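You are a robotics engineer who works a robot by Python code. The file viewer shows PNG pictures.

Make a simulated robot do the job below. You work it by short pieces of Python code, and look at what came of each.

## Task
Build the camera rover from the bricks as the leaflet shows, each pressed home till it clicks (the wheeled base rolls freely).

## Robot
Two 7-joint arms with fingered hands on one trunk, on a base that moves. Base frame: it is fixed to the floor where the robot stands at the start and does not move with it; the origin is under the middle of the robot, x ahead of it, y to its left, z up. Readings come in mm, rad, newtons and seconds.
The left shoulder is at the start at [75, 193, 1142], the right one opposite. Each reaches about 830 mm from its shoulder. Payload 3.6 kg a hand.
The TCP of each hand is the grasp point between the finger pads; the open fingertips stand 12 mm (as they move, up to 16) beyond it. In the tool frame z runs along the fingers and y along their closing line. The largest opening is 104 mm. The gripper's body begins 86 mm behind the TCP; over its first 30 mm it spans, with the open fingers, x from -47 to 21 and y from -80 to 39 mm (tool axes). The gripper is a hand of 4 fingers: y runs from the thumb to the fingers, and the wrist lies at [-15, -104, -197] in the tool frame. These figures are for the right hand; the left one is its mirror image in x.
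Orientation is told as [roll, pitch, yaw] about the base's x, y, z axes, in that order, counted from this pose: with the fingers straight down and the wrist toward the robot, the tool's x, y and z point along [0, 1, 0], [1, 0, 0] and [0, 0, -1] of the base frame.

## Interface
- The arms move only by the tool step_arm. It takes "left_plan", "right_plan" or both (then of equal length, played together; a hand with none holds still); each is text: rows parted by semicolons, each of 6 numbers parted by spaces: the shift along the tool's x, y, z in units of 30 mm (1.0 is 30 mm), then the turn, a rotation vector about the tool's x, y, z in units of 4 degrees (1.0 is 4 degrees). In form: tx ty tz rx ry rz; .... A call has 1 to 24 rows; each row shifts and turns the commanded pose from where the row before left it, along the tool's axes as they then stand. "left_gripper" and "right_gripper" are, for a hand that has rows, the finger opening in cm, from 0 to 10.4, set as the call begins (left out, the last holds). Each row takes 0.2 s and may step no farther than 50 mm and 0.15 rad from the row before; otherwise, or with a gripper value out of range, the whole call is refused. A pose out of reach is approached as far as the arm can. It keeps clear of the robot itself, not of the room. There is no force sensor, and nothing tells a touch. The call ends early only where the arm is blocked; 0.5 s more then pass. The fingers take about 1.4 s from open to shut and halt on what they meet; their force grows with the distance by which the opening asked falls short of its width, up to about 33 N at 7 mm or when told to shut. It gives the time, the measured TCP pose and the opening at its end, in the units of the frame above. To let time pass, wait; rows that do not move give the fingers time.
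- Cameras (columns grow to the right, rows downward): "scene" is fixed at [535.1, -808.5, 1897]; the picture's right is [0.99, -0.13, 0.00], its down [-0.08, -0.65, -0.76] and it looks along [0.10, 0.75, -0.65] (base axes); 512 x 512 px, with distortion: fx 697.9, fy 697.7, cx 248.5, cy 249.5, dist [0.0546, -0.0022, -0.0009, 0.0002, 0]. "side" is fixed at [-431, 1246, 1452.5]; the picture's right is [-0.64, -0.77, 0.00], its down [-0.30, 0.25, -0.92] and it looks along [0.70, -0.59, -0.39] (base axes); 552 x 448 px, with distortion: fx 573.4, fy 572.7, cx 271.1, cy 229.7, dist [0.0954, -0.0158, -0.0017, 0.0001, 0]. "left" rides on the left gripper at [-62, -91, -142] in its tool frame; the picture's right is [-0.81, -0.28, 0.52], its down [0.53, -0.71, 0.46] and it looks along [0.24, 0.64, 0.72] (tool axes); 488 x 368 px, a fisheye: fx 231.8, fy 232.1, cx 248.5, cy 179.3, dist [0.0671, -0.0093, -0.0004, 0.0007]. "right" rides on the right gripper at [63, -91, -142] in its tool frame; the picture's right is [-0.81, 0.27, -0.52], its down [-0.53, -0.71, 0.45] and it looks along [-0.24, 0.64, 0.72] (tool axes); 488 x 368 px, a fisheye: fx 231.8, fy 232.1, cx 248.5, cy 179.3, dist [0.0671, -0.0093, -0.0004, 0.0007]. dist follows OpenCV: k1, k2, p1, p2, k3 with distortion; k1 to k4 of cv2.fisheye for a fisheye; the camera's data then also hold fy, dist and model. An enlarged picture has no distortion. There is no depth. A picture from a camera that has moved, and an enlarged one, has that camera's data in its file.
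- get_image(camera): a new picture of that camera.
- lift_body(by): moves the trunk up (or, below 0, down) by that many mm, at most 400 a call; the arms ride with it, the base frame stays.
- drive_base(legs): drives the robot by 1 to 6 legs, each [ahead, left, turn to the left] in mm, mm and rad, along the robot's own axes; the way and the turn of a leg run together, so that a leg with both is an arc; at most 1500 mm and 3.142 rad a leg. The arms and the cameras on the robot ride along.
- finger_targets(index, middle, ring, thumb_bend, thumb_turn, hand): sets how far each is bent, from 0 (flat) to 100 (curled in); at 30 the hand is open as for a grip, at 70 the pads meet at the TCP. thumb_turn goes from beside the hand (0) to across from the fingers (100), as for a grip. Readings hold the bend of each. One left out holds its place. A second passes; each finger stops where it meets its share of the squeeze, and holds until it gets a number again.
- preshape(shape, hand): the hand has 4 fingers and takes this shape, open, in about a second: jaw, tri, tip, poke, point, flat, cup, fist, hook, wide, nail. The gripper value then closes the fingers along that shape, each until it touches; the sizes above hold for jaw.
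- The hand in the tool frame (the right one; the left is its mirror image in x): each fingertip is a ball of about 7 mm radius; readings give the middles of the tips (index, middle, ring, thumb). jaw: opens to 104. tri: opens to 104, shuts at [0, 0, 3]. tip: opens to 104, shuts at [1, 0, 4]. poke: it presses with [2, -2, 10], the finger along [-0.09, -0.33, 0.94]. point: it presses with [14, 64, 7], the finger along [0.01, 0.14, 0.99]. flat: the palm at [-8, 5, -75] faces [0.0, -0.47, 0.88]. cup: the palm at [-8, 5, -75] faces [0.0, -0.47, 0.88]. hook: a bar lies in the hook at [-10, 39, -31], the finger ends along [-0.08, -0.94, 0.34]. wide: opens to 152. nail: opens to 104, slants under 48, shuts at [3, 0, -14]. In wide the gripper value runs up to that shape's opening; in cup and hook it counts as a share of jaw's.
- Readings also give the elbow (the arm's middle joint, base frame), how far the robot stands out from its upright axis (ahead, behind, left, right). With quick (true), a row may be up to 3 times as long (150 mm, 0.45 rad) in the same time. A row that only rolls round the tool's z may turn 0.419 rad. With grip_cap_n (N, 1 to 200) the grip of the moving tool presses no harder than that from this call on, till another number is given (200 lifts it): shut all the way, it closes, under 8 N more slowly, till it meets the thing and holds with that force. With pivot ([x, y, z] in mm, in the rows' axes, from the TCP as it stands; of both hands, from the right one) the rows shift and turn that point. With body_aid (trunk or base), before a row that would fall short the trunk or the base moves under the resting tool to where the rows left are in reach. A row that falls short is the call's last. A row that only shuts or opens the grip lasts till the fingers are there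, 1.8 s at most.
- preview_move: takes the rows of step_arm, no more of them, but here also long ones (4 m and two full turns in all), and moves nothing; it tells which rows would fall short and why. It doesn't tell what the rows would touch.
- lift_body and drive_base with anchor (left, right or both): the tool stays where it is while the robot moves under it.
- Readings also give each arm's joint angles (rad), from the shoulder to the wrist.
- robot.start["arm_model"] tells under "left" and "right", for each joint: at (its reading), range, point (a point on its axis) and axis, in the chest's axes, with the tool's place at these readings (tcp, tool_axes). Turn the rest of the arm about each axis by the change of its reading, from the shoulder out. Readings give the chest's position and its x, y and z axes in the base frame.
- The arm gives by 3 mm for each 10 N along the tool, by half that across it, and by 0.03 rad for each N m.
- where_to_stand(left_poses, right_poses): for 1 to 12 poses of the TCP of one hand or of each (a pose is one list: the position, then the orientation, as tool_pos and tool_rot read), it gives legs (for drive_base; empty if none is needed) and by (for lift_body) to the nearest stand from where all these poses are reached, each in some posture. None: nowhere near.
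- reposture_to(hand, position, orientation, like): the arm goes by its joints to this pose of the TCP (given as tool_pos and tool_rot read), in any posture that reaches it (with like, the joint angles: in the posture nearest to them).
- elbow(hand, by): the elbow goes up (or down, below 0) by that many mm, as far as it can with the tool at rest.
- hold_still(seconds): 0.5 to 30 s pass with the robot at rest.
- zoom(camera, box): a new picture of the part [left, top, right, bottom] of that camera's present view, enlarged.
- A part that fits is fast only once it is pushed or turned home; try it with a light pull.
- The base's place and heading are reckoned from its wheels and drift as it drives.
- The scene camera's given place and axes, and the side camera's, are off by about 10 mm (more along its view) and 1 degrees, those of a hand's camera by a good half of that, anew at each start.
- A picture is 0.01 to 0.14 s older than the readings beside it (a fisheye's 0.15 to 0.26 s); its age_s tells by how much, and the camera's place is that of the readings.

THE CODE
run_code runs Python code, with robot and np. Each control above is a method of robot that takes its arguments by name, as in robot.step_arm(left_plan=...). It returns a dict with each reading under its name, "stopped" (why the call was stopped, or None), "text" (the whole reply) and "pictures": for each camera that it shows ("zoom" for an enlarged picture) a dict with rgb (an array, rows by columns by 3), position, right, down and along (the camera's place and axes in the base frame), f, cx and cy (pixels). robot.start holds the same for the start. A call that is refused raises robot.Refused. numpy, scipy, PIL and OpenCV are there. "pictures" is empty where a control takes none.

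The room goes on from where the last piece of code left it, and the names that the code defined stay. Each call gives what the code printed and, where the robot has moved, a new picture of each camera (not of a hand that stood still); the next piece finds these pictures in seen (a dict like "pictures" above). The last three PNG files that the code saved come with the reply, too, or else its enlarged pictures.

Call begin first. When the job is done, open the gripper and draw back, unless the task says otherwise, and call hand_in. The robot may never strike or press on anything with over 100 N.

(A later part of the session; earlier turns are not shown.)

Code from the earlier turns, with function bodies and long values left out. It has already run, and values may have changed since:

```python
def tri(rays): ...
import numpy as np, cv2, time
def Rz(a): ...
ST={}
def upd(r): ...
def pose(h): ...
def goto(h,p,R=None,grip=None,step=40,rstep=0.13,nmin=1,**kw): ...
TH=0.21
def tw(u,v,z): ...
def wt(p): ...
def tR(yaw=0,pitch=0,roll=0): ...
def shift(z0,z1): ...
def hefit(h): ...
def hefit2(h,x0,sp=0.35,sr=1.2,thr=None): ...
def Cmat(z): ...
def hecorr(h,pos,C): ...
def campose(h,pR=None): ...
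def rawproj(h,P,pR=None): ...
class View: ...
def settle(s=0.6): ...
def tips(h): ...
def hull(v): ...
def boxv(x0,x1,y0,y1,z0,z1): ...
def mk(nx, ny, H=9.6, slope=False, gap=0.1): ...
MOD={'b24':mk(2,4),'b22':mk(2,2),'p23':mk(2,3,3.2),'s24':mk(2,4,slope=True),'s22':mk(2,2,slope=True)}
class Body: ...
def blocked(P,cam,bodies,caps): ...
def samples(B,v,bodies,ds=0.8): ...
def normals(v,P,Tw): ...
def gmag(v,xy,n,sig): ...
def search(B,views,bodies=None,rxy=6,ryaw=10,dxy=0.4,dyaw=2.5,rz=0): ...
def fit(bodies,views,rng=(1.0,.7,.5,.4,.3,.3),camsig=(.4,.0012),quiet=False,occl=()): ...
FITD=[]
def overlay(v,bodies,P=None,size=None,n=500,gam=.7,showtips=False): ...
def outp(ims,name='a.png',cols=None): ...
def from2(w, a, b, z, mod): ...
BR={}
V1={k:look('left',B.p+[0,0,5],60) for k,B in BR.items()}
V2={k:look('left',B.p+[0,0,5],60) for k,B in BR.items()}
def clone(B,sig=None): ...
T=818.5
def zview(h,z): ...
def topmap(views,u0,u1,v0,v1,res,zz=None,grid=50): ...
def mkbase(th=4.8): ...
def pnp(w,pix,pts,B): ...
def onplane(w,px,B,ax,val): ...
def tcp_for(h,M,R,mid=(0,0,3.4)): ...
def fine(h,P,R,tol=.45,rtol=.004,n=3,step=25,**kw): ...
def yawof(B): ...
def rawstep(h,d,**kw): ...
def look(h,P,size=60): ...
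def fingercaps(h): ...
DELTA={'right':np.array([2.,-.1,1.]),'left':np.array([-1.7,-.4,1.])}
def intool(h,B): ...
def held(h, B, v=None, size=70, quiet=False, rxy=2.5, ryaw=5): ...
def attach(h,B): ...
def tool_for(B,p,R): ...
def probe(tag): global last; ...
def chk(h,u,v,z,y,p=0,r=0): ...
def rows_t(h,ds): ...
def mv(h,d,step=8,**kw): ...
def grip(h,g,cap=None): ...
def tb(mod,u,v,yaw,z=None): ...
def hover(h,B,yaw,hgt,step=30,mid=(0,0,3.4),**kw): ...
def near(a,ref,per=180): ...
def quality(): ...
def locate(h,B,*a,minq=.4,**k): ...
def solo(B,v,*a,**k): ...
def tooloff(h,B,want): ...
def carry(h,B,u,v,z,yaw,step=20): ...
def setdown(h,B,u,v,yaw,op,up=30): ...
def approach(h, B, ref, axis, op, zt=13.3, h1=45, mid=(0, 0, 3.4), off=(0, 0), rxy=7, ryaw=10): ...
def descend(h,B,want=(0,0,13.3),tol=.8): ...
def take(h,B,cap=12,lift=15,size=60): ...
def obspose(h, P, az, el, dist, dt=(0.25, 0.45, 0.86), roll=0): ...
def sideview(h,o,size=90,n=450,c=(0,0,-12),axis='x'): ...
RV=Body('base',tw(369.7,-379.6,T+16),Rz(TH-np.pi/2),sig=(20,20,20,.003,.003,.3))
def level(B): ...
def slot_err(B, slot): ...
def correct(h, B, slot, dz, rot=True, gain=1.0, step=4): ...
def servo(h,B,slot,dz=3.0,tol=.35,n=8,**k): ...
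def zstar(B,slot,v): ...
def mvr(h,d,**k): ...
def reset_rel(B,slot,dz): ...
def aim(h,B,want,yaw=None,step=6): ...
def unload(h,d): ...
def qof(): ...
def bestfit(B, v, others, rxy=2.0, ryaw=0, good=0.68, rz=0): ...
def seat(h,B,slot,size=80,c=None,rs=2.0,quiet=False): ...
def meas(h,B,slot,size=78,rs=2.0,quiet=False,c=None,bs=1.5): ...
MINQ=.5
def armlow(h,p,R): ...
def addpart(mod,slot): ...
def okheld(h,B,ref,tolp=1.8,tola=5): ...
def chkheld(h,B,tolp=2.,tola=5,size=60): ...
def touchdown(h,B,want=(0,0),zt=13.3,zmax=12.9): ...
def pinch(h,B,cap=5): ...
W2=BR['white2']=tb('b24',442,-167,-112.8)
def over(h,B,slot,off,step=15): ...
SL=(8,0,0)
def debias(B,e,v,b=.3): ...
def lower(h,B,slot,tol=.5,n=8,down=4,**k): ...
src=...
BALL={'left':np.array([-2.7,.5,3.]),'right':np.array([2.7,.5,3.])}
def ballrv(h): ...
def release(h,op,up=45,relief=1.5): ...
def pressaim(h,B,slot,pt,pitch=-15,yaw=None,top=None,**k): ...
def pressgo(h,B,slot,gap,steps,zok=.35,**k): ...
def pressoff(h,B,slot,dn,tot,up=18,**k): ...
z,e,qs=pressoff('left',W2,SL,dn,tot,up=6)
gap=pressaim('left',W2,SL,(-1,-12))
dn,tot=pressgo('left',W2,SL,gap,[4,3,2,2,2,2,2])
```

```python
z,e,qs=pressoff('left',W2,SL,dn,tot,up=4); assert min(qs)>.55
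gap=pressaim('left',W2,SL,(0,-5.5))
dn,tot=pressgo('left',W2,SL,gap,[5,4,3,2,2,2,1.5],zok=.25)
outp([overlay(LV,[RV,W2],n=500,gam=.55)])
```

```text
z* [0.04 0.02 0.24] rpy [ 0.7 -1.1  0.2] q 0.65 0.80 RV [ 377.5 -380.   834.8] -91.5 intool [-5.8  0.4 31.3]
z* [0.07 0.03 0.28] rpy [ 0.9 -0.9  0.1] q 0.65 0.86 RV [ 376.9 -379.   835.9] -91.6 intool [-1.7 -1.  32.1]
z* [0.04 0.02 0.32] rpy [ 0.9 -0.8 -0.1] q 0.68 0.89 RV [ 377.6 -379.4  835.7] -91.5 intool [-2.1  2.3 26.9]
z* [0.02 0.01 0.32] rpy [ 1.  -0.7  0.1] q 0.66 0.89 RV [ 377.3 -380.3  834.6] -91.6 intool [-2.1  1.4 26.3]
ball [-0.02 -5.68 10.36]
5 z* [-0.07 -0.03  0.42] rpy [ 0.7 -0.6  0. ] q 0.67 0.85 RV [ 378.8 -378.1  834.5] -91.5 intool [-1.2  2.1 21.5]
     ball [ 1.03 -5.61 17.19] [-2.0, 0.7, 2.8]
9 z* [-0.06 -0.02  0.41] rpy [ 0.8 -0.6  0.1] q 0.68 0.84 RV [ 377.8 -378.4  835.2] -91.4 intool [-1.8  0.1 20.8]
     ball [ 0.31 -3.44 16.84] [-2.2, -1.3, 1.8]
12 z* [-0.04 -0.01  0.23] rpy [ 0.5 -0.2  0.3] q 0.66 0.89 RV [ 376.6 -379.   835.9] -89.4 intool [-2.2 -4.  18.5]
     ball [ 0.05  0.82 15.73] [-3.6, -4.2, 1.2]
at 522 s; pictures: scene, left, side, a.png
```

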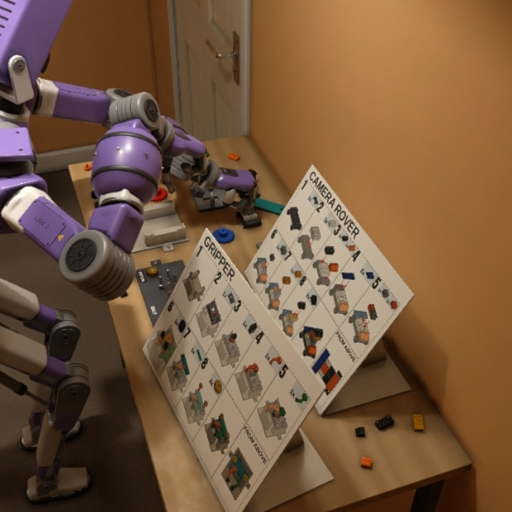

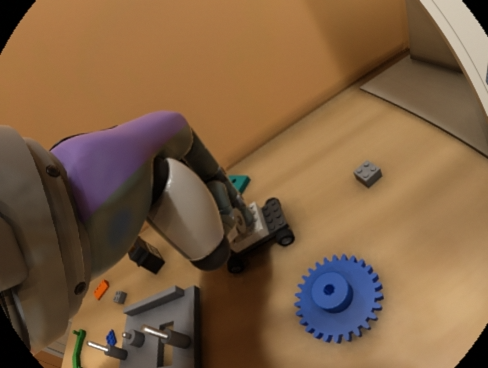

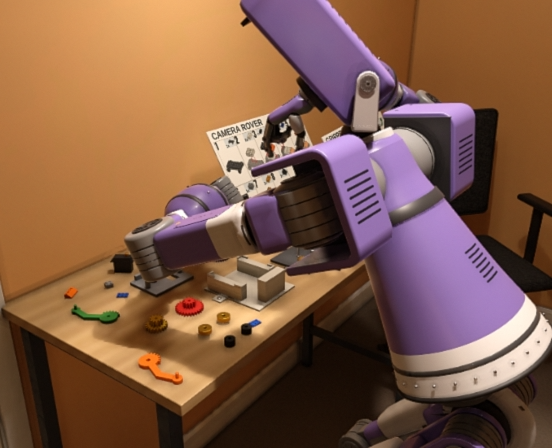

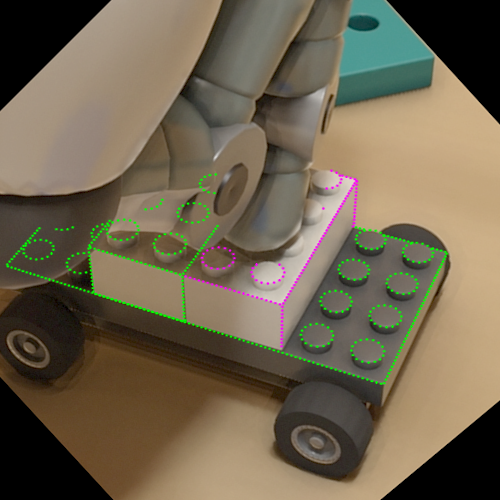

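```python
z,e,qs=pressoff('left',W2,SL,dn,tot,up=25)
def clearview(h,az,el=None,dist=190,pitch=-15,yaw=None,P=None):
    pass
P=RV.p+[0,0,8]
p,R,a=obspose('left',P,0,38,185,dt=(.05,.6,.8)); print(a,armlow('left',p,R))
```

```text
z* [0.1  0.04 0.26] rpy [ 0.6 -1.   0. ] q 0.54 0.55 RV [ 375.2 -379.6  835.1] -89.1 intool [ -3.3 -10.   52.6]
(np.float64(350.0), np.float64(-309.0), np.float64(843.0), np.float64(4.0), np.float64(-15.0), 0) [[110.0, -28.0, 1007.0], [155.0, -112.0, 998.0], [198.0, -304.0, 1006.0], [241.0, -301.0, 972.0]]
at 528 s; pictures: scene, left, side, 1123_zoom.png
```

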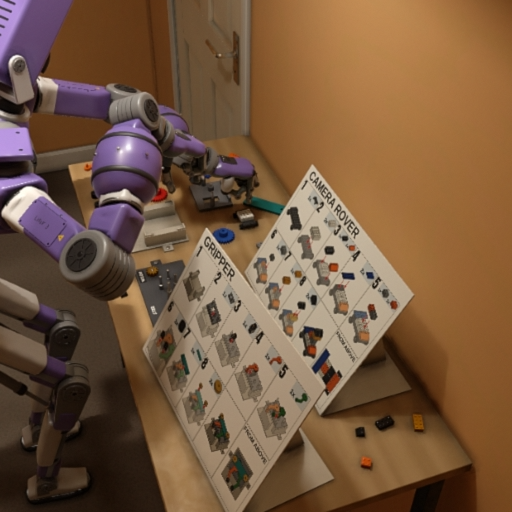

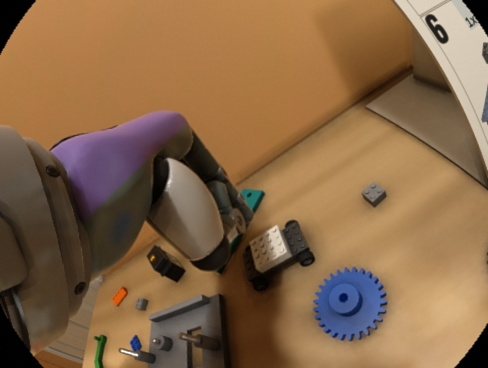

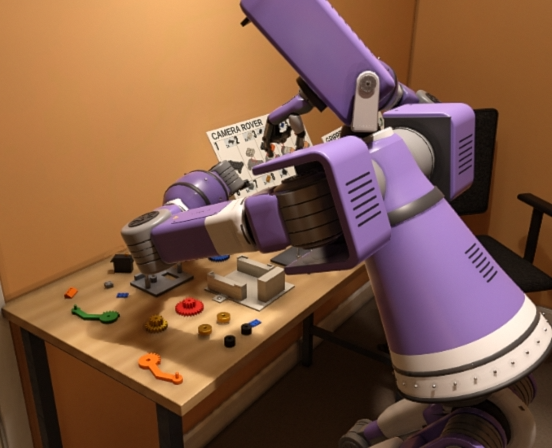

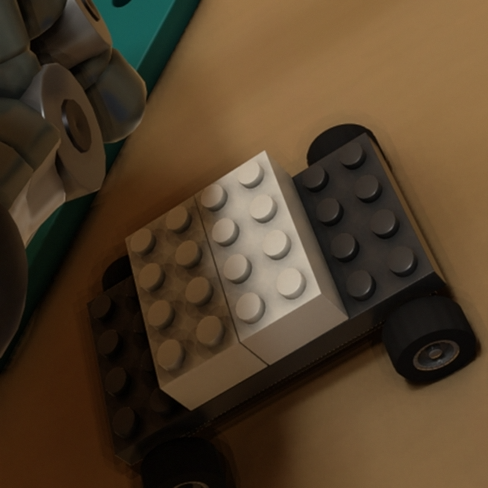

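```python
src=r'''
def findrv(v,B=None,rs=9):
    # rover with B riding on it; tries the one-stud aliases
    X=Body(RV.parts+([(B.parts[0][0],RV.R.T@(B.p-RV.p))] if B is not None else []),RV.p,RV.R,(20,20,3,.006,.006,.3)); level(X)
    rel=None if B is None else (RV.R.T@(B.p-RV.p),RV.R.T@B.R)
    q=bestfit(X,v,[],rxy=rs,ryaw=6)
    for it in range(2):
        if q>.74: break
        c,cR=X.p.copy(),X.R.copy(); best=(q,c,cR)
        for d in[(8,0),(-8,0),(0,8),(0,-8)]:
            X.p=c+cR@np.array([*d,0.]); X.R=cR.copy(); level(X); qq=bestfit(X,v,[],rxy=2,good=0)
            if qq>best[0]: best=(qq,X.p.copy(),X.R.copy())
        same=best[0]==q; q,X.p,X.R=best
        if same: break
    RV.p,RV.R=X.p,X.R
    if B is not None: B.p=RV.p+RV.R@rel[0]; B.R=RV.R@rel[1]
    return q
_seat=seat
def seat(h,B,slot,size=80,c=None,rs=2.0,quiet=False):
    if rs>4: findrv(look(h,RV.p+RV.R@np.array([0,0,slot[2]*.6+3]),105),B,rs); rs=2
    return _seat(h,B,slot,size,c,rs,quiet)
def checkall(h,size=85,v=None):
    v=v or look(h,RV.p+[0,0,max(o[2] for m,o in RV.parts)/2+4],size); globals()['LV']=v; findrv(v,None,3); fit([RV],[v],rng=(.4,.3,.3),quiet=True)
    Bs=[Body(m,RV.p+RV.R@o,RV.R,(1,1,1,.05,.05,.05)) for m,o in RV.parts]; fit(Bs,[v],rng=(.6,.4,.3,.3),quiet=True); Q={id(d[1]):((abs(e)<1).sum(),d[7]) for d,e in FITD}
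    for B,(m,o) in zip(Bs,RV.parts): print(' ',m,o,'z*',zstar(B,o,v),'rpy',slot_err(B,o)[3:].round(1),Q.get(id(B)))
    return Bs
'''
open('lib19.py','w').write(src); exec(src)
reset_rel(W2,SL,0.2); z,e,qs=seat('left',W2,SL,rs=9)
addpart('b24',SL); Bs=checkall('left'); RV.parts.pop()
outp([LV.virt(RV.p+[0,0,5],55,700,.6).rgb])
```

```text
z* [0.06 0.03 0.24] rpy [ 0.7 -0.8  0.1] q 0.81 0.87 RV [ 367.5 -379.7  834.9] -89.0 intool [ -3.5 -17.7  50.7]
  base [0. 0. 0.] z* [ 0.05  0.02 -0.07] rpy [-0.   0.3  0.1] (np.int64(446), 542)
  b24 [-8.  0.  0.] z* [-0.1  -0.06  0.05] rpy [-0.1  0.9  0.2] (np.int64(301), 358)
  b24 [8. 0. 0.] z* [0.1  0.04 0.14] rpy [ 0.5 -0.8  0.2] (np.int64(267), 305)
at 528 s; pictures: a.png
```

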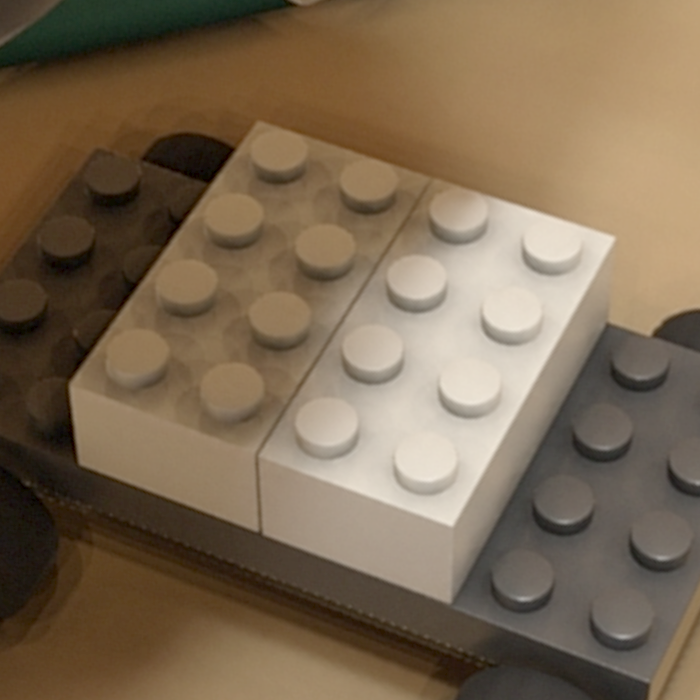

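```python
src=r'''
def pressaim(h,B,slot,pt=(0,0),pitch=0,yaw=None,top=None,**k):
    BALL[h]=np.array([-1.0 if h=='left' else 1.0,0,3.]) if ST[h+'_shape']!='poke' else np.array([-2.7 if h=='left' else 2.7,.5,3.])
    top=slot[2]+MOD[B.parts[0][0]]['H']+slot_err(B,slot)[2] if top is None else top
    R=tR(yawof(RV)+90 if yaw is None else yaw,pitch)
    tgt=RV.p+RV.R@np.array([slot[0]+pt[0],slot[1]+pt[1],top+17]); goto(h,tgt-R@(BALL[h]+DELTA[h]),R,step=8); settle(.5)
    z,e,qs=seat(h,B,slot,**k); assert min(qs)>.5
    mvr(h,np.array([slot[0]+pt[0],slot[1]+pt[1],top+12.5])-ballrv(h)); z,e,qs=seat(h,B,slot,**k); assert min(qs)>.5
    d=np.array(slot[:2])+pt-ballrv(h)[:2]
    if abs(d).max()>.7: mvr(h,(d[0],d[1],0)); seat(h,B,slot,**k)
    print('ball',ballrv(h)-[slot[0],slot[1],top]); return ballrv(h)[2]-top-9.5
def pressgo(h,B,slot,gap,steps,zok=.22,aok=.8,**k):
    dn=np.array([0,0,-1.]); tot=0
    mv(h,(0,0,-gap),step=2); b0=ballrv(h)
    for d in steps:
        mv(h,dn*d,step=2); tot+=d; print(tot,end=' '); z,e,qs=seat(h,B,slot,**k); t=ST[h+'_fingertips']; print('     ball',(ballrv(h)-slot).round(1),t[0],t[3])
        if (z[2]<zok and abs(e[3:5]).max()<aok) or min(qs)<.5 or abs(e[3:]).max()>8: break
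    return dn,tot
'''
open('lib20.py','w').write(src); exec(src)
mv('left',(0,0,15)); upd(robot.preshape(shape='tip',hand='left')); grip('left',0,5)
gap=pressaim('left',W2,SL,(.5,.5))
dn,tot=pressgo('left',W2,SL,gap,[5,4,3,3,2,2],zok=.1,aok=.4)
outp([overlay(LV,[RV,W2],n=500,gam=.55)])
```

```text
opening 0.0 tips [-1.5, 3.4, 3.9] [-0.2, -7.8, 2.7]
z* [0.01 0.01 0.23] rpy [ 1.  -0.6  0.1] q 0.79 0.89 RV [ 367.4 -380.1  834.9] -89.1 intool [-0.9 -1.3 29.1]
z* [0.02 0.01 0.65] rpy [ 1.9  0.4 -0.2] q 0.77 0.86 RV [ 365.5 -380.8  835.6] -89.1 intool [ 0.1 -0.1 26.2]
z* [0.01 0.01 0.8 ] rpy [ 2.   0.8 -0.3] q 0.77 0.84 RV [ 366.5 -381.6  834.2] -89.1 intool [ 0.5  1.1 26. ]
ball [ 0.6   0.48 11.99]
5 z* [0.03 0.02 0.78] rpy [ 2.2  0.6 -0.4] q 0.74 0.88 RV [ 366.6 -383.1  835.5] -89.2 intool [ 1.2  0.9 23.5]
     ball [ 1.1  0.8 18.4] [-1.5, 3.4, 3.9] [-0.2, -7.8, 2.7]
9 z* [0.09 0.06 0.78] rpy [ 2.4  0.8 -0.6] q 0.79 0.88 RV [ 366.3 -382.8  835.8] -89.1 intool [ 1.4  1.5 23.7]
     ball [ 1.   0.7 18. ] [-2.2, 4.5, 4.2] [0.2, -6.1, 2.8]
12 z* [0.08 0.05 0.83] rpy [ 2.6  1.6 -0.7] q 0.78 0.86 RV [ 366.  -381.3  835.4] -89.0 intool [ 1.7  1.3 23.9]
     ball [ 1.1  1.  17.9] [-2.0, 2.7, 3.5] [0.5, -8.1, 2.2]
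15 z* [0.14 0.09 0.58] rpy [ 2.5  1.2 -0.5] q 0.74 0.85 RV [ 366.1 -382.6  835.6] -89.2 intool [ 1.7  1.6 24. ]
     ball [ 1.2  0.8 17.7] [-2.0, 4.3, 3.9] [0.0, -5.0, 2.9]
17 z* [0.12 0.08 0.62] rpy [ 2.4  1.3 -0.5] q 0.80 0.86 RV [ 366.2 -382.7  835.7] -89.1 intool [ 1.7  1.6 23.9]
     ball [ 1.2  0.7 17.7] [-2.0, 4.3, 3.9] [0.0, -5.0, 2.9]
19 z* [0.13 0.08 0.59] rpy [ 2.3  1.3 -0.5] q 0.78 0.87 RV [ 366.1 -382.6  835.6] -89.2 intool [ 1.8  1.8 24. ]
     ball [ 1.2  0.6 17.6] [-2.0, 4.3, 3.9] [0.0, -5.0, 2.9]
at 547 s; pictures: scene, left, side, a.png
```

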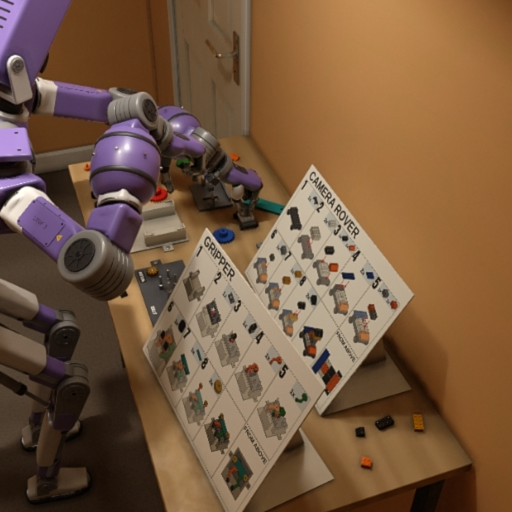

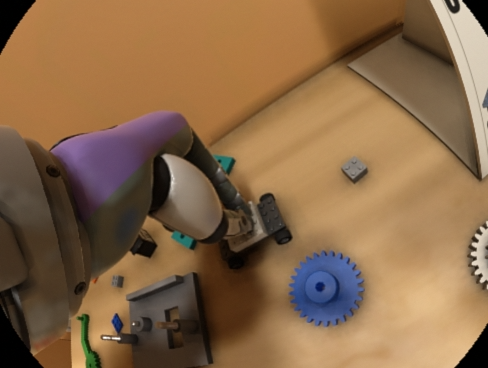

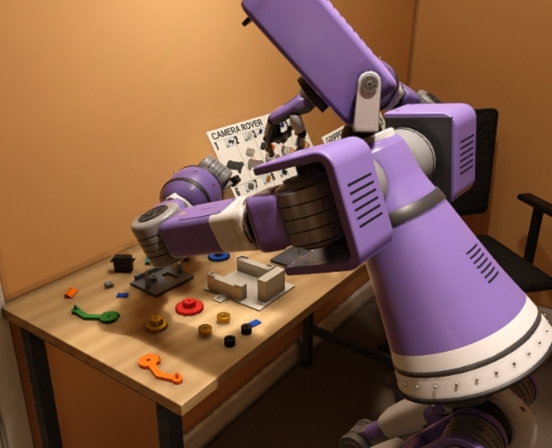

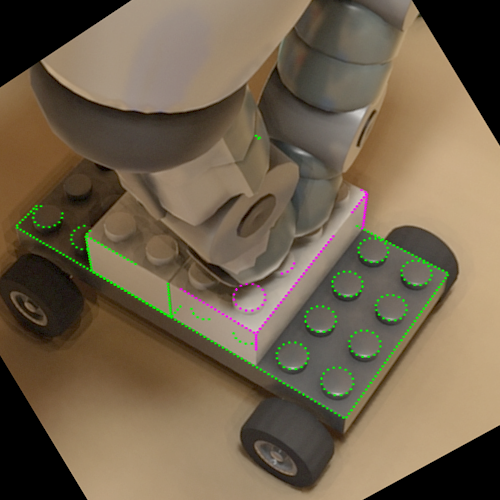

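```python
def inspect(h,slot,B=None,hgt=42,pitch=-15,dx=-14):
    R=tR(yawof(RV)+90,pitch); top=max([o[2]+MOD[m].get('H',0) for m,o in RV.parts]+[slot[2]+9.6])
    goto(h,RV.p+RV.R@np.array([slot[0]+dx,8,top+hgt]),R,step=10); settle()
mv('left',(0,0,tot),step=1.2); mv('left',(0,0,4),step=1.5); mv('left',(0,0,15))
inspect('left',SL); reset_rel(W2,SL,0.1); z,e,qs=seat('left',W2,SL,rs=9)
addpart('b24',SL); Bs=checkall('left'); RV.parts.pop()
outp([LV.virt(RV.p+[0,0,5],55,700,.6).rgb])
```

```text
z* [0.1  0.04 0.09] rpy [0.4 0.1 0.1] q 0.84 0.89 RV [ 367.4 -380.8  834.1] -89.1 intool [ -9.8 -18.2  48.9]
  base [0. 0. 0.] z* [ 0.04  0.02 -0.04] rpy [0.  0.1 0. ] (np.int64(437), 541)
  b24 [-8.  0.  0.] z* [-0.04 -0.02  0.07] rpy [ 0.3 -0.3 -0.1] (np.int64(296), 339)
  b24 [8. 0. 0.] z* [0.14 0.06 0.03] rpy [ 0.3 -0.4 -0.1] (np.int64(301), 349)
at 555 s; pictures: scene, left, side, a.png
```

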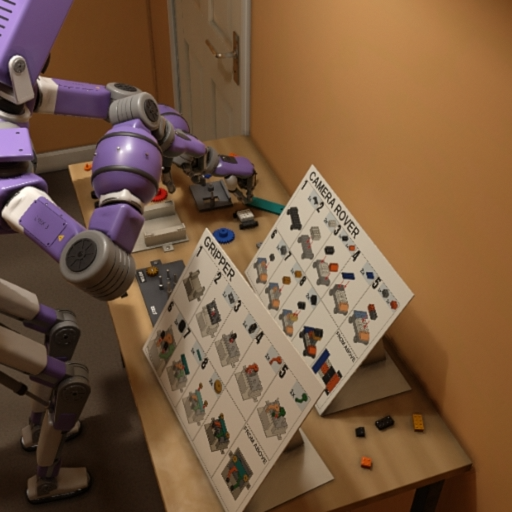

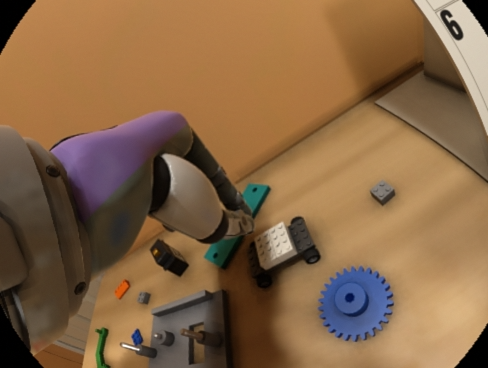

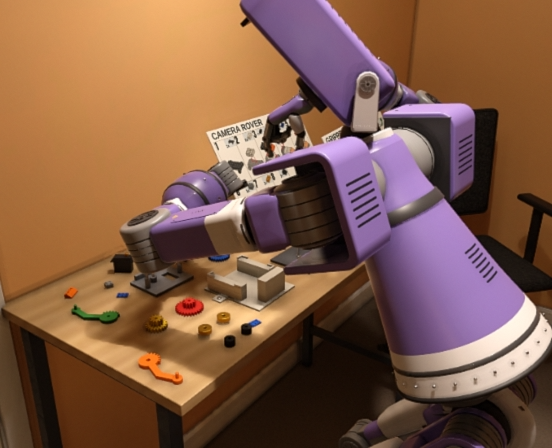

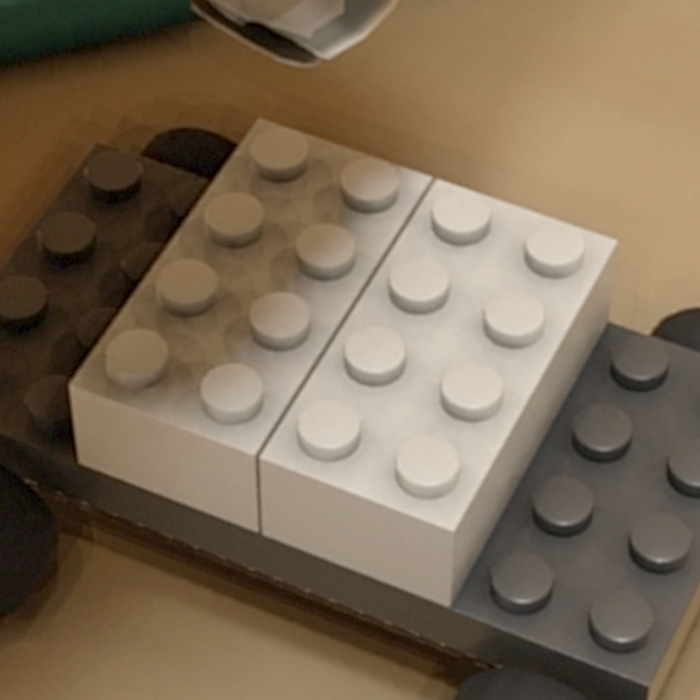

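```python
addpart('b24',SL)
mv('left',(0,0,25),step=15); grip('left',43)
OS=BR['oslope']=tb('s24',429,-93,-148.2)
goto('left',tw(400,-200,925),tR(-40)); goto('left',tw(425,-93,900),tR(-58))
v=approach('left',OS,-58,'y',42)
touchdown('left',OS,want=(-4.3,-.3))
v=look('left',OS.p,100)
outp([overlay(v,[OS],n=450,showtips=True)])
```

```text
opening 42.9 tips [-0.3, 28.5, 4.6] [0.0, -30.0, 3.2]
 fit: ['l/0: 193 of 291']
tab [430.22 -92.3  819.12] yaw -148.39 pitch -0.02 roll 0.01
 fit: ['l/0: 210 of 303']
tab [429.98 -92.35 818.82] yaw -148.44 pitch -0.03 roll 0.02 [-0.26  0.34 24.76]
 intool [-3.96  0.59 15.8 ]
 intool [-4.53 -1.3  12.58]
 down [-5.29 -0.73 12.06]
at 567 s; pictures: scene, left, side, a.png
```

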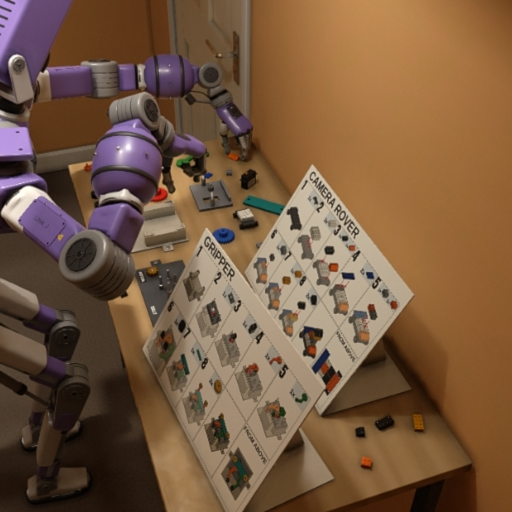

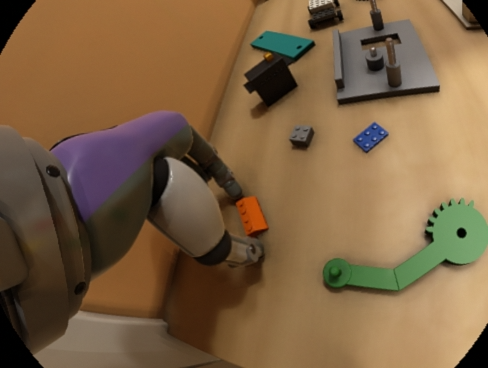

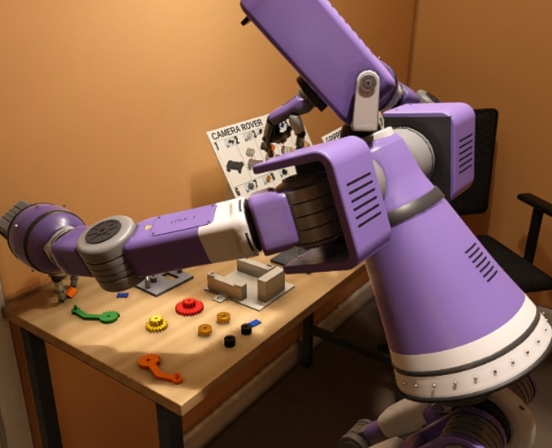

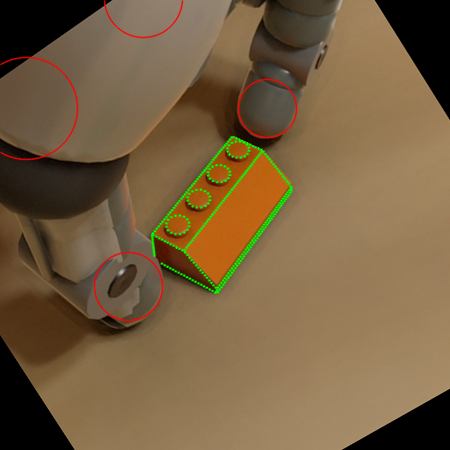

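```python
mv('left',(0,0,3)); locate('left',OS,rxy=2.5,ryaw=0,quiet=True); touchdown('left',OS,want=(-3.6,-.3))
t=intool('left',OS); assert -4.8<t[0]<-2.6
v=pinch('left',OS)
mv('left',(0,0,15),step=5); v=chkheld('left',OS)
outp([overlay(v,[OS],n=400)])
```

```text
intool [-3.6  -0.22 15.32]
 intool [-3.46 -0.27 13.35]
 down [-3.55 -0.33 12.24]
 opening 27.1 tips [0.5, 19.2, 3.9] [0.0, -22.4, 2.8]
 held tab [428.76 -92.82 818.83] yaw -149.51 pitch -2.31 roll 0.74 [-3.79  0.01 12.53] 27.1 q 0.65
 held tab [430.13 -93.89 822.33] yaw -149.82 pitch -1.62 roll 2.79 [-3.14  1.16 14.13] 27.1 q 0.61
 held tab [430.27 -93.97 835.65] yaw -149.91 pitch -1.75 roll 2.92 [-2.85  1.64 14.91] 27.1 q 0.65
at 576 s; pictures: scene, left, side, a.png
```

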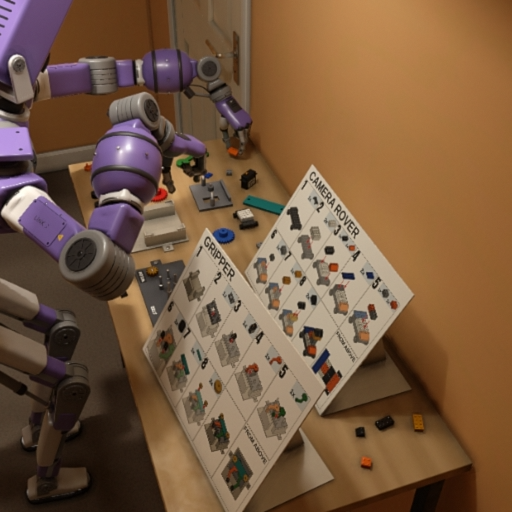

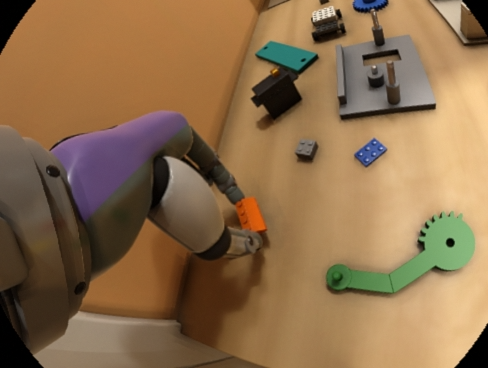

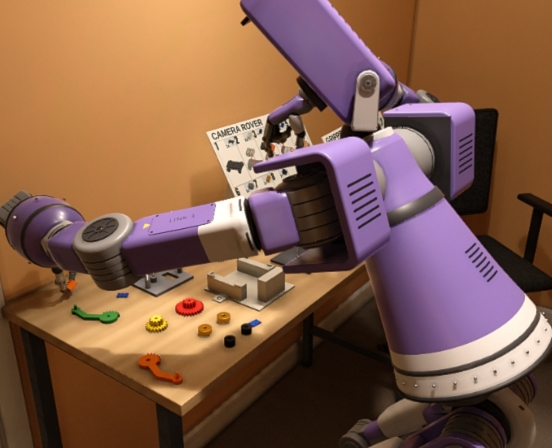

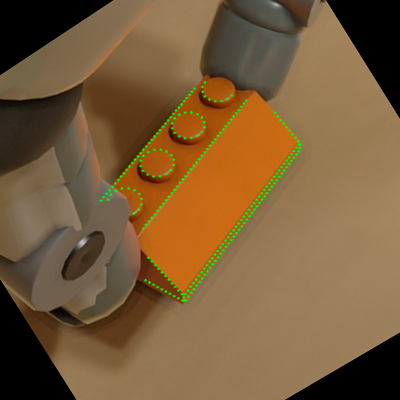

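```python
def mks(ny,rx=0,lip=1.7,gap=.1):
    M=mk(2,ny,slope=True,gap=gap); a,b=M['a'],M['b']
    E,ed=hull([(x,y,z) for y in(-b,b) for x,z in[(-a,0),(a,0),(a,lip),(rx,9.6),(-a,9.6)]]); M['hulls']=[E]; M['edges']=ed; return M
for vv in (V1['oslope'],V2['oslope']):
    B=solo(tb('s24',429.5,-89,-148.2),vv,T,rxy=4)
    for rx,lip in[(0,1.7),(-.3,1.7),(.3,1.7),(0,1.3),(0,2.1)]:
        MOD['s24']=mks(4,rx,lip); c=clone(B,(5,5,.3,.002,.002,.1)); fit([c],[vv],rng=(.6,.4,.3,.3),quiet=True); e=FITD[0][1]; K=FITD[0][0][8]
        print(rx,lip,(abs(e)<.6).sum(),FITD[0][0][7],np.round([np.mean(np.minimum(abs(e[K==k]),1.5)) for k in(0,1,2)],2))
    MOD['s24']=mks(4)
src=r'''
def zprior(h,B):
    # put the held brick back on its known depth along the camera ray
    p,R=pose(h); cam=campose(h)[0]; d=B.p-cam; d/=np.linalg.norm(d); t=(B.zin-intool(h,B)[2])/(R.T@d)[2]; B.p=B.p+t*d
def held(h,B,v=None,size=70,quiet=False,rxy=2.5,ryaw=5):
    p,R=pose(h); B.p=p+R@B.rel[0]; B.R=R@B.rel[1]; zs=5
    if getattr(B,'zin',None) is not None: zprior(h,B); zs=.1
    B.sig=np.array([5,5,zs,.1,.1,.15]); v=v or look(h,B.p,size); search(B,[v],rxy=rxy,ryaw=ryaw); fit([B],[v],quiet=quiet); fit([B],[v],rng=(.5,.4,.3),quiet=True); attach(h,B); return v
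def meas(h,B,slot,size=78,rs=2.0,quiet=False,c=None,bs=1.5):
    p,R=pose(h); B.p=p+R@B.rel[0]; B.R=R@B.rel[1]; zs=5
    if getattr(B,'zin',None) is not None: zprior(h,B); zs=.1
    B.sig=np.array([5,5,zs,.05,.05,.1]); level(RV); RV.sig=np.array([20,20,3,.006,.006,.3])
    v=look(h,(RV.p+RV.R@np.array([slot[0]*.7+2,0,slot[2]+3])) if c is None else c,size); globals()['LV']=v
    q2=bestfit(B,v,[RV],rxy=bs,good=.6); q1=bestfit(RV,v,[B],rxy=rs,ryaw=0 if rs<=2 else 6)
    e=slot_err(B,slot)
    if not quiet: print('err',e[:3],'rpy',e[3:].round(1),'z*',zstar(B,slot,v),'q %.2f %.2f'%(q1,q2),'RV',wt(RV.p).round(1),'%.1f'%yawof(RV),'intool',intool(h,B).round(1),ST[h+'_opening'])
    if min(q1,q2)<MINQ: outp([overlay(v,[RV,B],n=600,gam=.55)]); raise RuntimeError('poor fit')
    attach(h,B); return e
'''
open('lib21.py','w').write(src); exec(src)
OS.zin=12.1; OS.rel=(OS.rel[0],pose('left')[1].T@Rz(np.radians(-149.5)+TH))
v=held('left',OS,size=55); print(OS.desc(),intool('left',OS)); OS.ref=intool('left',OS)
outp([overlay(v,[OS],n=600,size=45,P=OS.p+[0,0,5])])
```

```text
0 1.7 201 306 [0.45 0.58 0.39]
-0.3 1.7 191 308 [0.46 0.62 0.27]
0.3 1.7 173 308 [0.64 0.57 0.32]
0 1.3 202 306 [0.45 0.59 0.46]
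0 2.1 195 306 [0.45 0.58 0.4 ]
0 1.7 161 334 [0.59 0.58 0.4 ]
-0.3 1.7 203 336 [0.44 0.58 0.41]
0.3 1.7 188 336 [0.47 0.53 0.45]
0 1.3 163 334 [0.58 0.6  0.41]
0 2.1 161 334 [0.6 0.6 0.4]
 fit: ['l/0: 161 of 274']
tab [428.35 -92.61 838.4 ] yaw -149.16 pitch -0.11 roll 0.97 [-3.74 -0.53 12.17]
at 576 s; pictures: a.png
```

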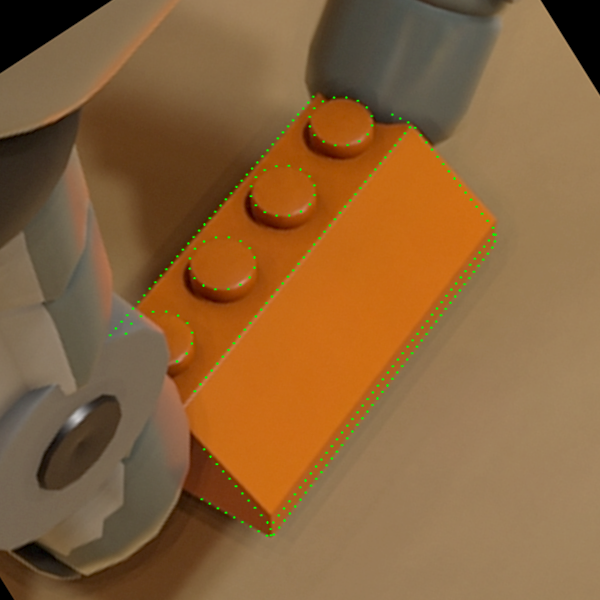

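```python
MOD['s24']=mks(4,-.15); MOD['s22']=mks(2,-.15)
SL=(24,0,0)
mv('left',(-10,0,58),step=12); carry('left',OS,410,-220,T+80,-120,step=18); carry('left',OS,380,-380,T+75,-90,step=18); chkheld('left',OS)
over('left',OS,SL,(3,0,22),step=10); e=meas('left',OS,SL,size=95,rs=3.5)
correct('left',OS,(27,0,0),12); e=meas('left',OS,SL)
assert e[0]>1.2 and abs(e[1])<2
correct('left',OS,(26.5,0,0),4); e=meas('left',OS,SL)
outp([overlay(LV,[RV,OS],n=550,gam=.55)])
```

```text
held tab [ 382.62 -379.51  892.14] yaw -90.33 pitch 0.58 roll -1.31 [-3.9  -0.57 12.13] 27.9 q 0.69
err [ 3.47 -1.31 20.04] rpy [-0.5  0.3  1.2] z* [ 1.88  1.19 16.07] q 0.75 0.89 RV [ 365.8 -380.6  836.2] -88.9 intool [-4.  -0.5 12.1] 24.7
err [ 1.72 -0.63 11.39] rpy [0.1 0.5 1.3] z* [0.97 0.59 9.48] q 0.82 0.73 RV [ 366.4 -379.8  835.8] -89.1 intool [-3.6 -0.9 12.1] 25.5
err [ 3.59 -1.08  4.64] rpy [-0.3  0.2 -1. ] z* [2.29 1.27 1.05] q 0.69 0.68 RV [ 366.2 -381.3  834.2] -88.7 intool [-3.4 -0.8 12.1] 25.8
at 588 s; pictures: scene, left, side, a.png
```

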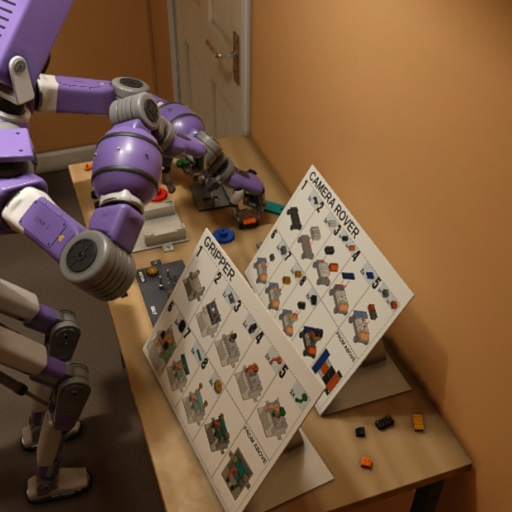

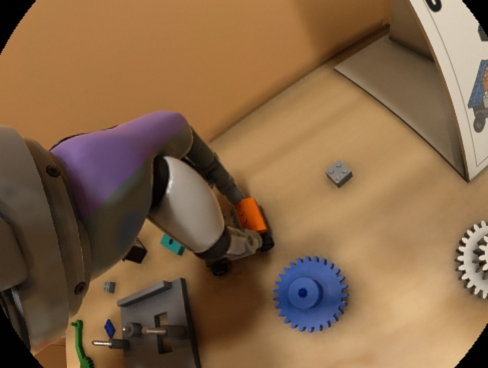

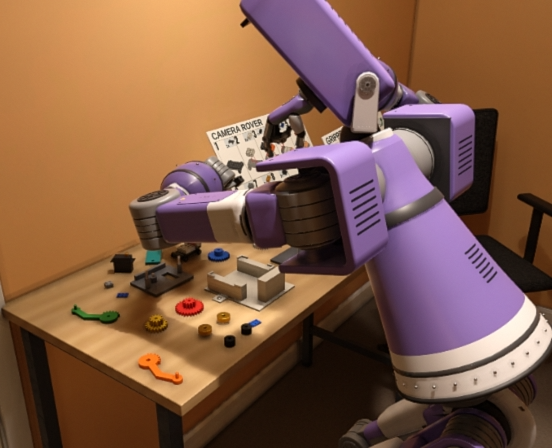

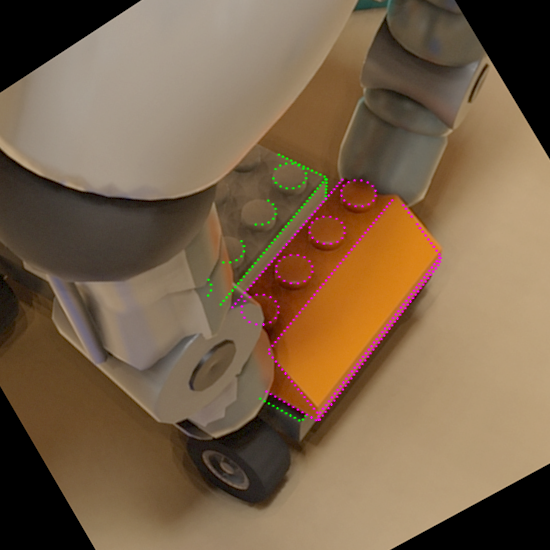

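```python
src=r'''
SCN={'scene':np.zeros(3),'side':np.zeros(3)}
def fixedview(cam,B=None,rs=3,P=None):
    P=RV.p+[0,0,8] if P is None else P
    v=look(cam,P-SCN[cam],100); v.pos=v.pos+SCN[cam]; v.P=P; v.size=90
    parts=RV.parts+([(B.parts[0][0],RV.R.T@(B.p-RV.p))] if B is not None else [])
    X=Body(parts,RV.p,RV.R,(20,20,.001,.001,.001,.001)); search(X,[v],rxy=rs,ryaw=0,dxy=.5); fit([X],[v],rng=(1.2,.8,.6),quiet=True)
    d=RV.p-X.p; SCN[cam]=SCN[cam]+d; v.pos=v.pos+d; del v.c0; v.sig=(2.,1e-5); v.q=quality(); return v
def meas2(h,B,slot,cam='scene',rs=3,hold=True,**k):
    if hold: meas(h,B,slot,quiet=True,**k)
    v1=LV; v1.sig=(1e-3,1e-6)
    if cam in SCN: v2=fixedview(cam,B,rs)
    else: v2=handview(cam,B,rs)
    level(RV); RV.sig=np.array([5,5,1.,.004,.004,.05]); B.sig=np.array([3,3,.3 if hold and getattr(B,'zin',None) is not None else 2,.04,.04,.05])
    fit([RV,B],[v1,v2],rng=(.7,.5,.4,.4),quiet=True); q=np.round(qof(),2); globals()['LV2']=v2
    e=slot_err(B,slot); print('ERR',e[:3],'rpy',e[3:].round(1),'q',q,'RV',wt(RV.p).round(1),'%.1f'%yawof(RV),'intool',intool(h,B).round(1),ST[h+'_opening'])
    if hold: attach(h,B)
    return e
'''
open('lib22.py','w').write(src); exec(src)
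v2=fixedview('scene',OS,rs=25); print(SCN,v2.q)
e=meas2('left',OS,SL)
outp([overlay(LV,[RV,OS],n=500,gam=.55),overlay(LV2,[RV,OS],n=500,gam=.55)])
```

```text
{'scene': array([-11.09,  24.61,   0.  ]), 'side': array([0., 0., 0.])} 0.3933649289099526
ERR [ 3.96 -1.9   5.5 ] rpy [-1.3  0.3 -0.8] q [0.71 0.66 0.39 0.49] RV [ 367.1 -380.8  833.2] -88.9 intool [-3.3 -0.9 12.3] 25.8
at 588 s; pictures: a.png
```

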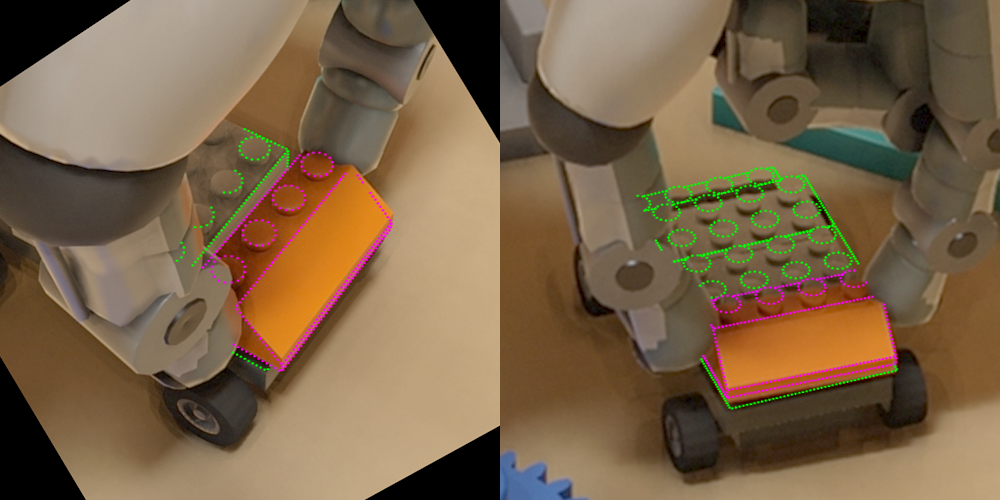

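```python
src=r'''
def sub(B,v,others,rxy=3):
    X=Body(B.parts,B.p,B.R,(20,20,.001,.001,.001,.001)); X.sig[2]=.001
    hide=[o for o in others]; search(X,[v],[X]+hide,rxy=rxy,ryaw=0,dxy=.4); fit([X],[v],rng=(.9,.6,.5),quiet=True,occl=hide); return X.p,quality()
def meas2(h,B,slot,cam='scene',rs=3,hold=True,v2=None,**k):
    if hold: meas(h,B,slot,quiet=True,**k)
    v1=LV; v1.sig=(1e-3,1e-6)
    if v2 is None: v2=fixedview(cam,B,rs) if cam in SCN else handview(cam,B,rs)
    pb,qb=sub(B,v2,[RV]); v2.pos=v2.pos+B.p-pb
    if cam in SCN: SCN[cam]=SCN[cam]+B.p-pb
    pr,qr=sub(RV,v2,[B])
    c=RV.R@np.array([slot[0]*.5,0,slot[2]]); d1=RV.p+c-v1.pos; d1/=np.linalg.norm(d1); d2=pr+c-v2.pos; d2/=np.linalg.norm(d2)
    x,res=tri([(RV.p,d1),(pr,d2)]); RV.p=RV.p+d1*((x-RV.p)@d1)
    if hasattr(v2,'c0'): del v2.c0
    level(RV); RV.sig=np.array([5,5,2.,.004,.004,.05]); B.sig=np.array([3,3,.3 if hold and getattr(B,'zin',None) is not None else 2,.03,.03,.05])
    fit([RV,B],[v1,v2],rng=(.6,.5,.4,.4),quiet=True); q=np.round(qof(),2); globals()['LV2']=v2
    e=slot_err(B,slot); print('ERR',e[:3],'rpy',e[3:].round(1),'q',q,'miss %.2f'%(2*res[0]),'RV',wt(RV.p).round(1),'%.1f'%yawof(RV),'intool',intool(h,B).round(1),ST[h+'_opening'])
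    if hold: attach(h,B)
    return e
'''
open('lib23.py','w').write(src); exec(src)
RV.p=tw(365.8,-380.6,835.7)
e=meas2('left',OS,SL)
outp([overlay(LV,[RV,OS],n=550,gam=.55,size=60),overlay(LV2,[RV,OS],n=550,gam=.55,size=60,P=OS.p+[0,0,8])])
```

```text
ERR [2.84 0.05 2.95] rpy [-1.1  0.8 -0.3] q [0.72 0.66 0.58 0.53] miss 0.77 RV [ 365.4 -381.9  835.5] -89.3 intool [-3.2 -0.8 12.4] 25.8
at 588 s; pictures: a.png
```

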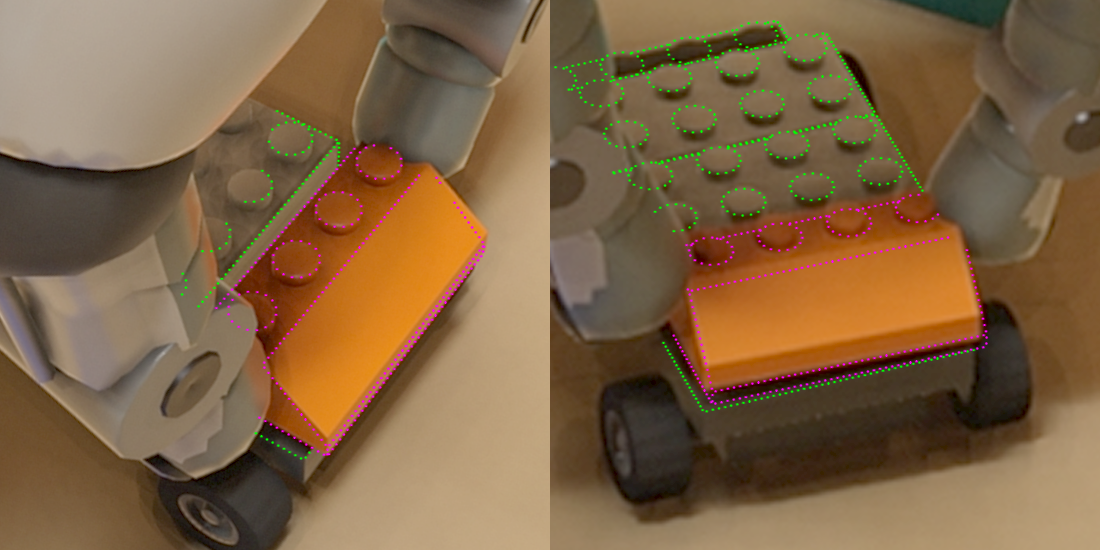

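```python
src=r'''
RVZ=T+17.0
_bf=bestfit
def bestfit(B,v,others,*a,**k):
    if B is RV and TIGHT[0]:
        d=RV.p-v.pos; RV.p=RV.p+d*(RVZ-RV.p[2])/d[2]; RV.sig[2]=TIGHT[0]
    return _bf(B,v,others,*a,**k)
TIGHT=[0]
'''
open('lib24.py','w').write(src); exec(src)
TIGHT[0]=.15
OS.rel=(OS.rel[0],pose('left')[1].T@RV.R); e=meas('left',OS,SL)
mvr('left',(-2.6,0,0)); e=meas('left',OS,SL)
v2=fixedview('scene',OS)
outp([overlay(LV,[RV,OS],n=550,gam=.55,size=60),v2.virt(OS.p+[0,0,6],55,550,.6).rgb])
```

```text
err [2.99 0.   3.34] rpy [-0.7  0.2 -0.4] z* [2.27 1.28 1.37] q 0.74 0.67 RV [ 365.4 -381.9  835.5] -89.1 intool [-3.4 -0.9 12.1] 25.8
err [ 0.58 -0.21  3.83] rpy [-1.   0.7 -1.2] z* [0.34 0.2  3.2 ] q 0.68 0.70 RV [ 365.8 -378.7  835.5] -89.7 intool [-2.8 -0.9 12.1] 25.8
at 589 s; pictures: scene, left, side, a.png
```

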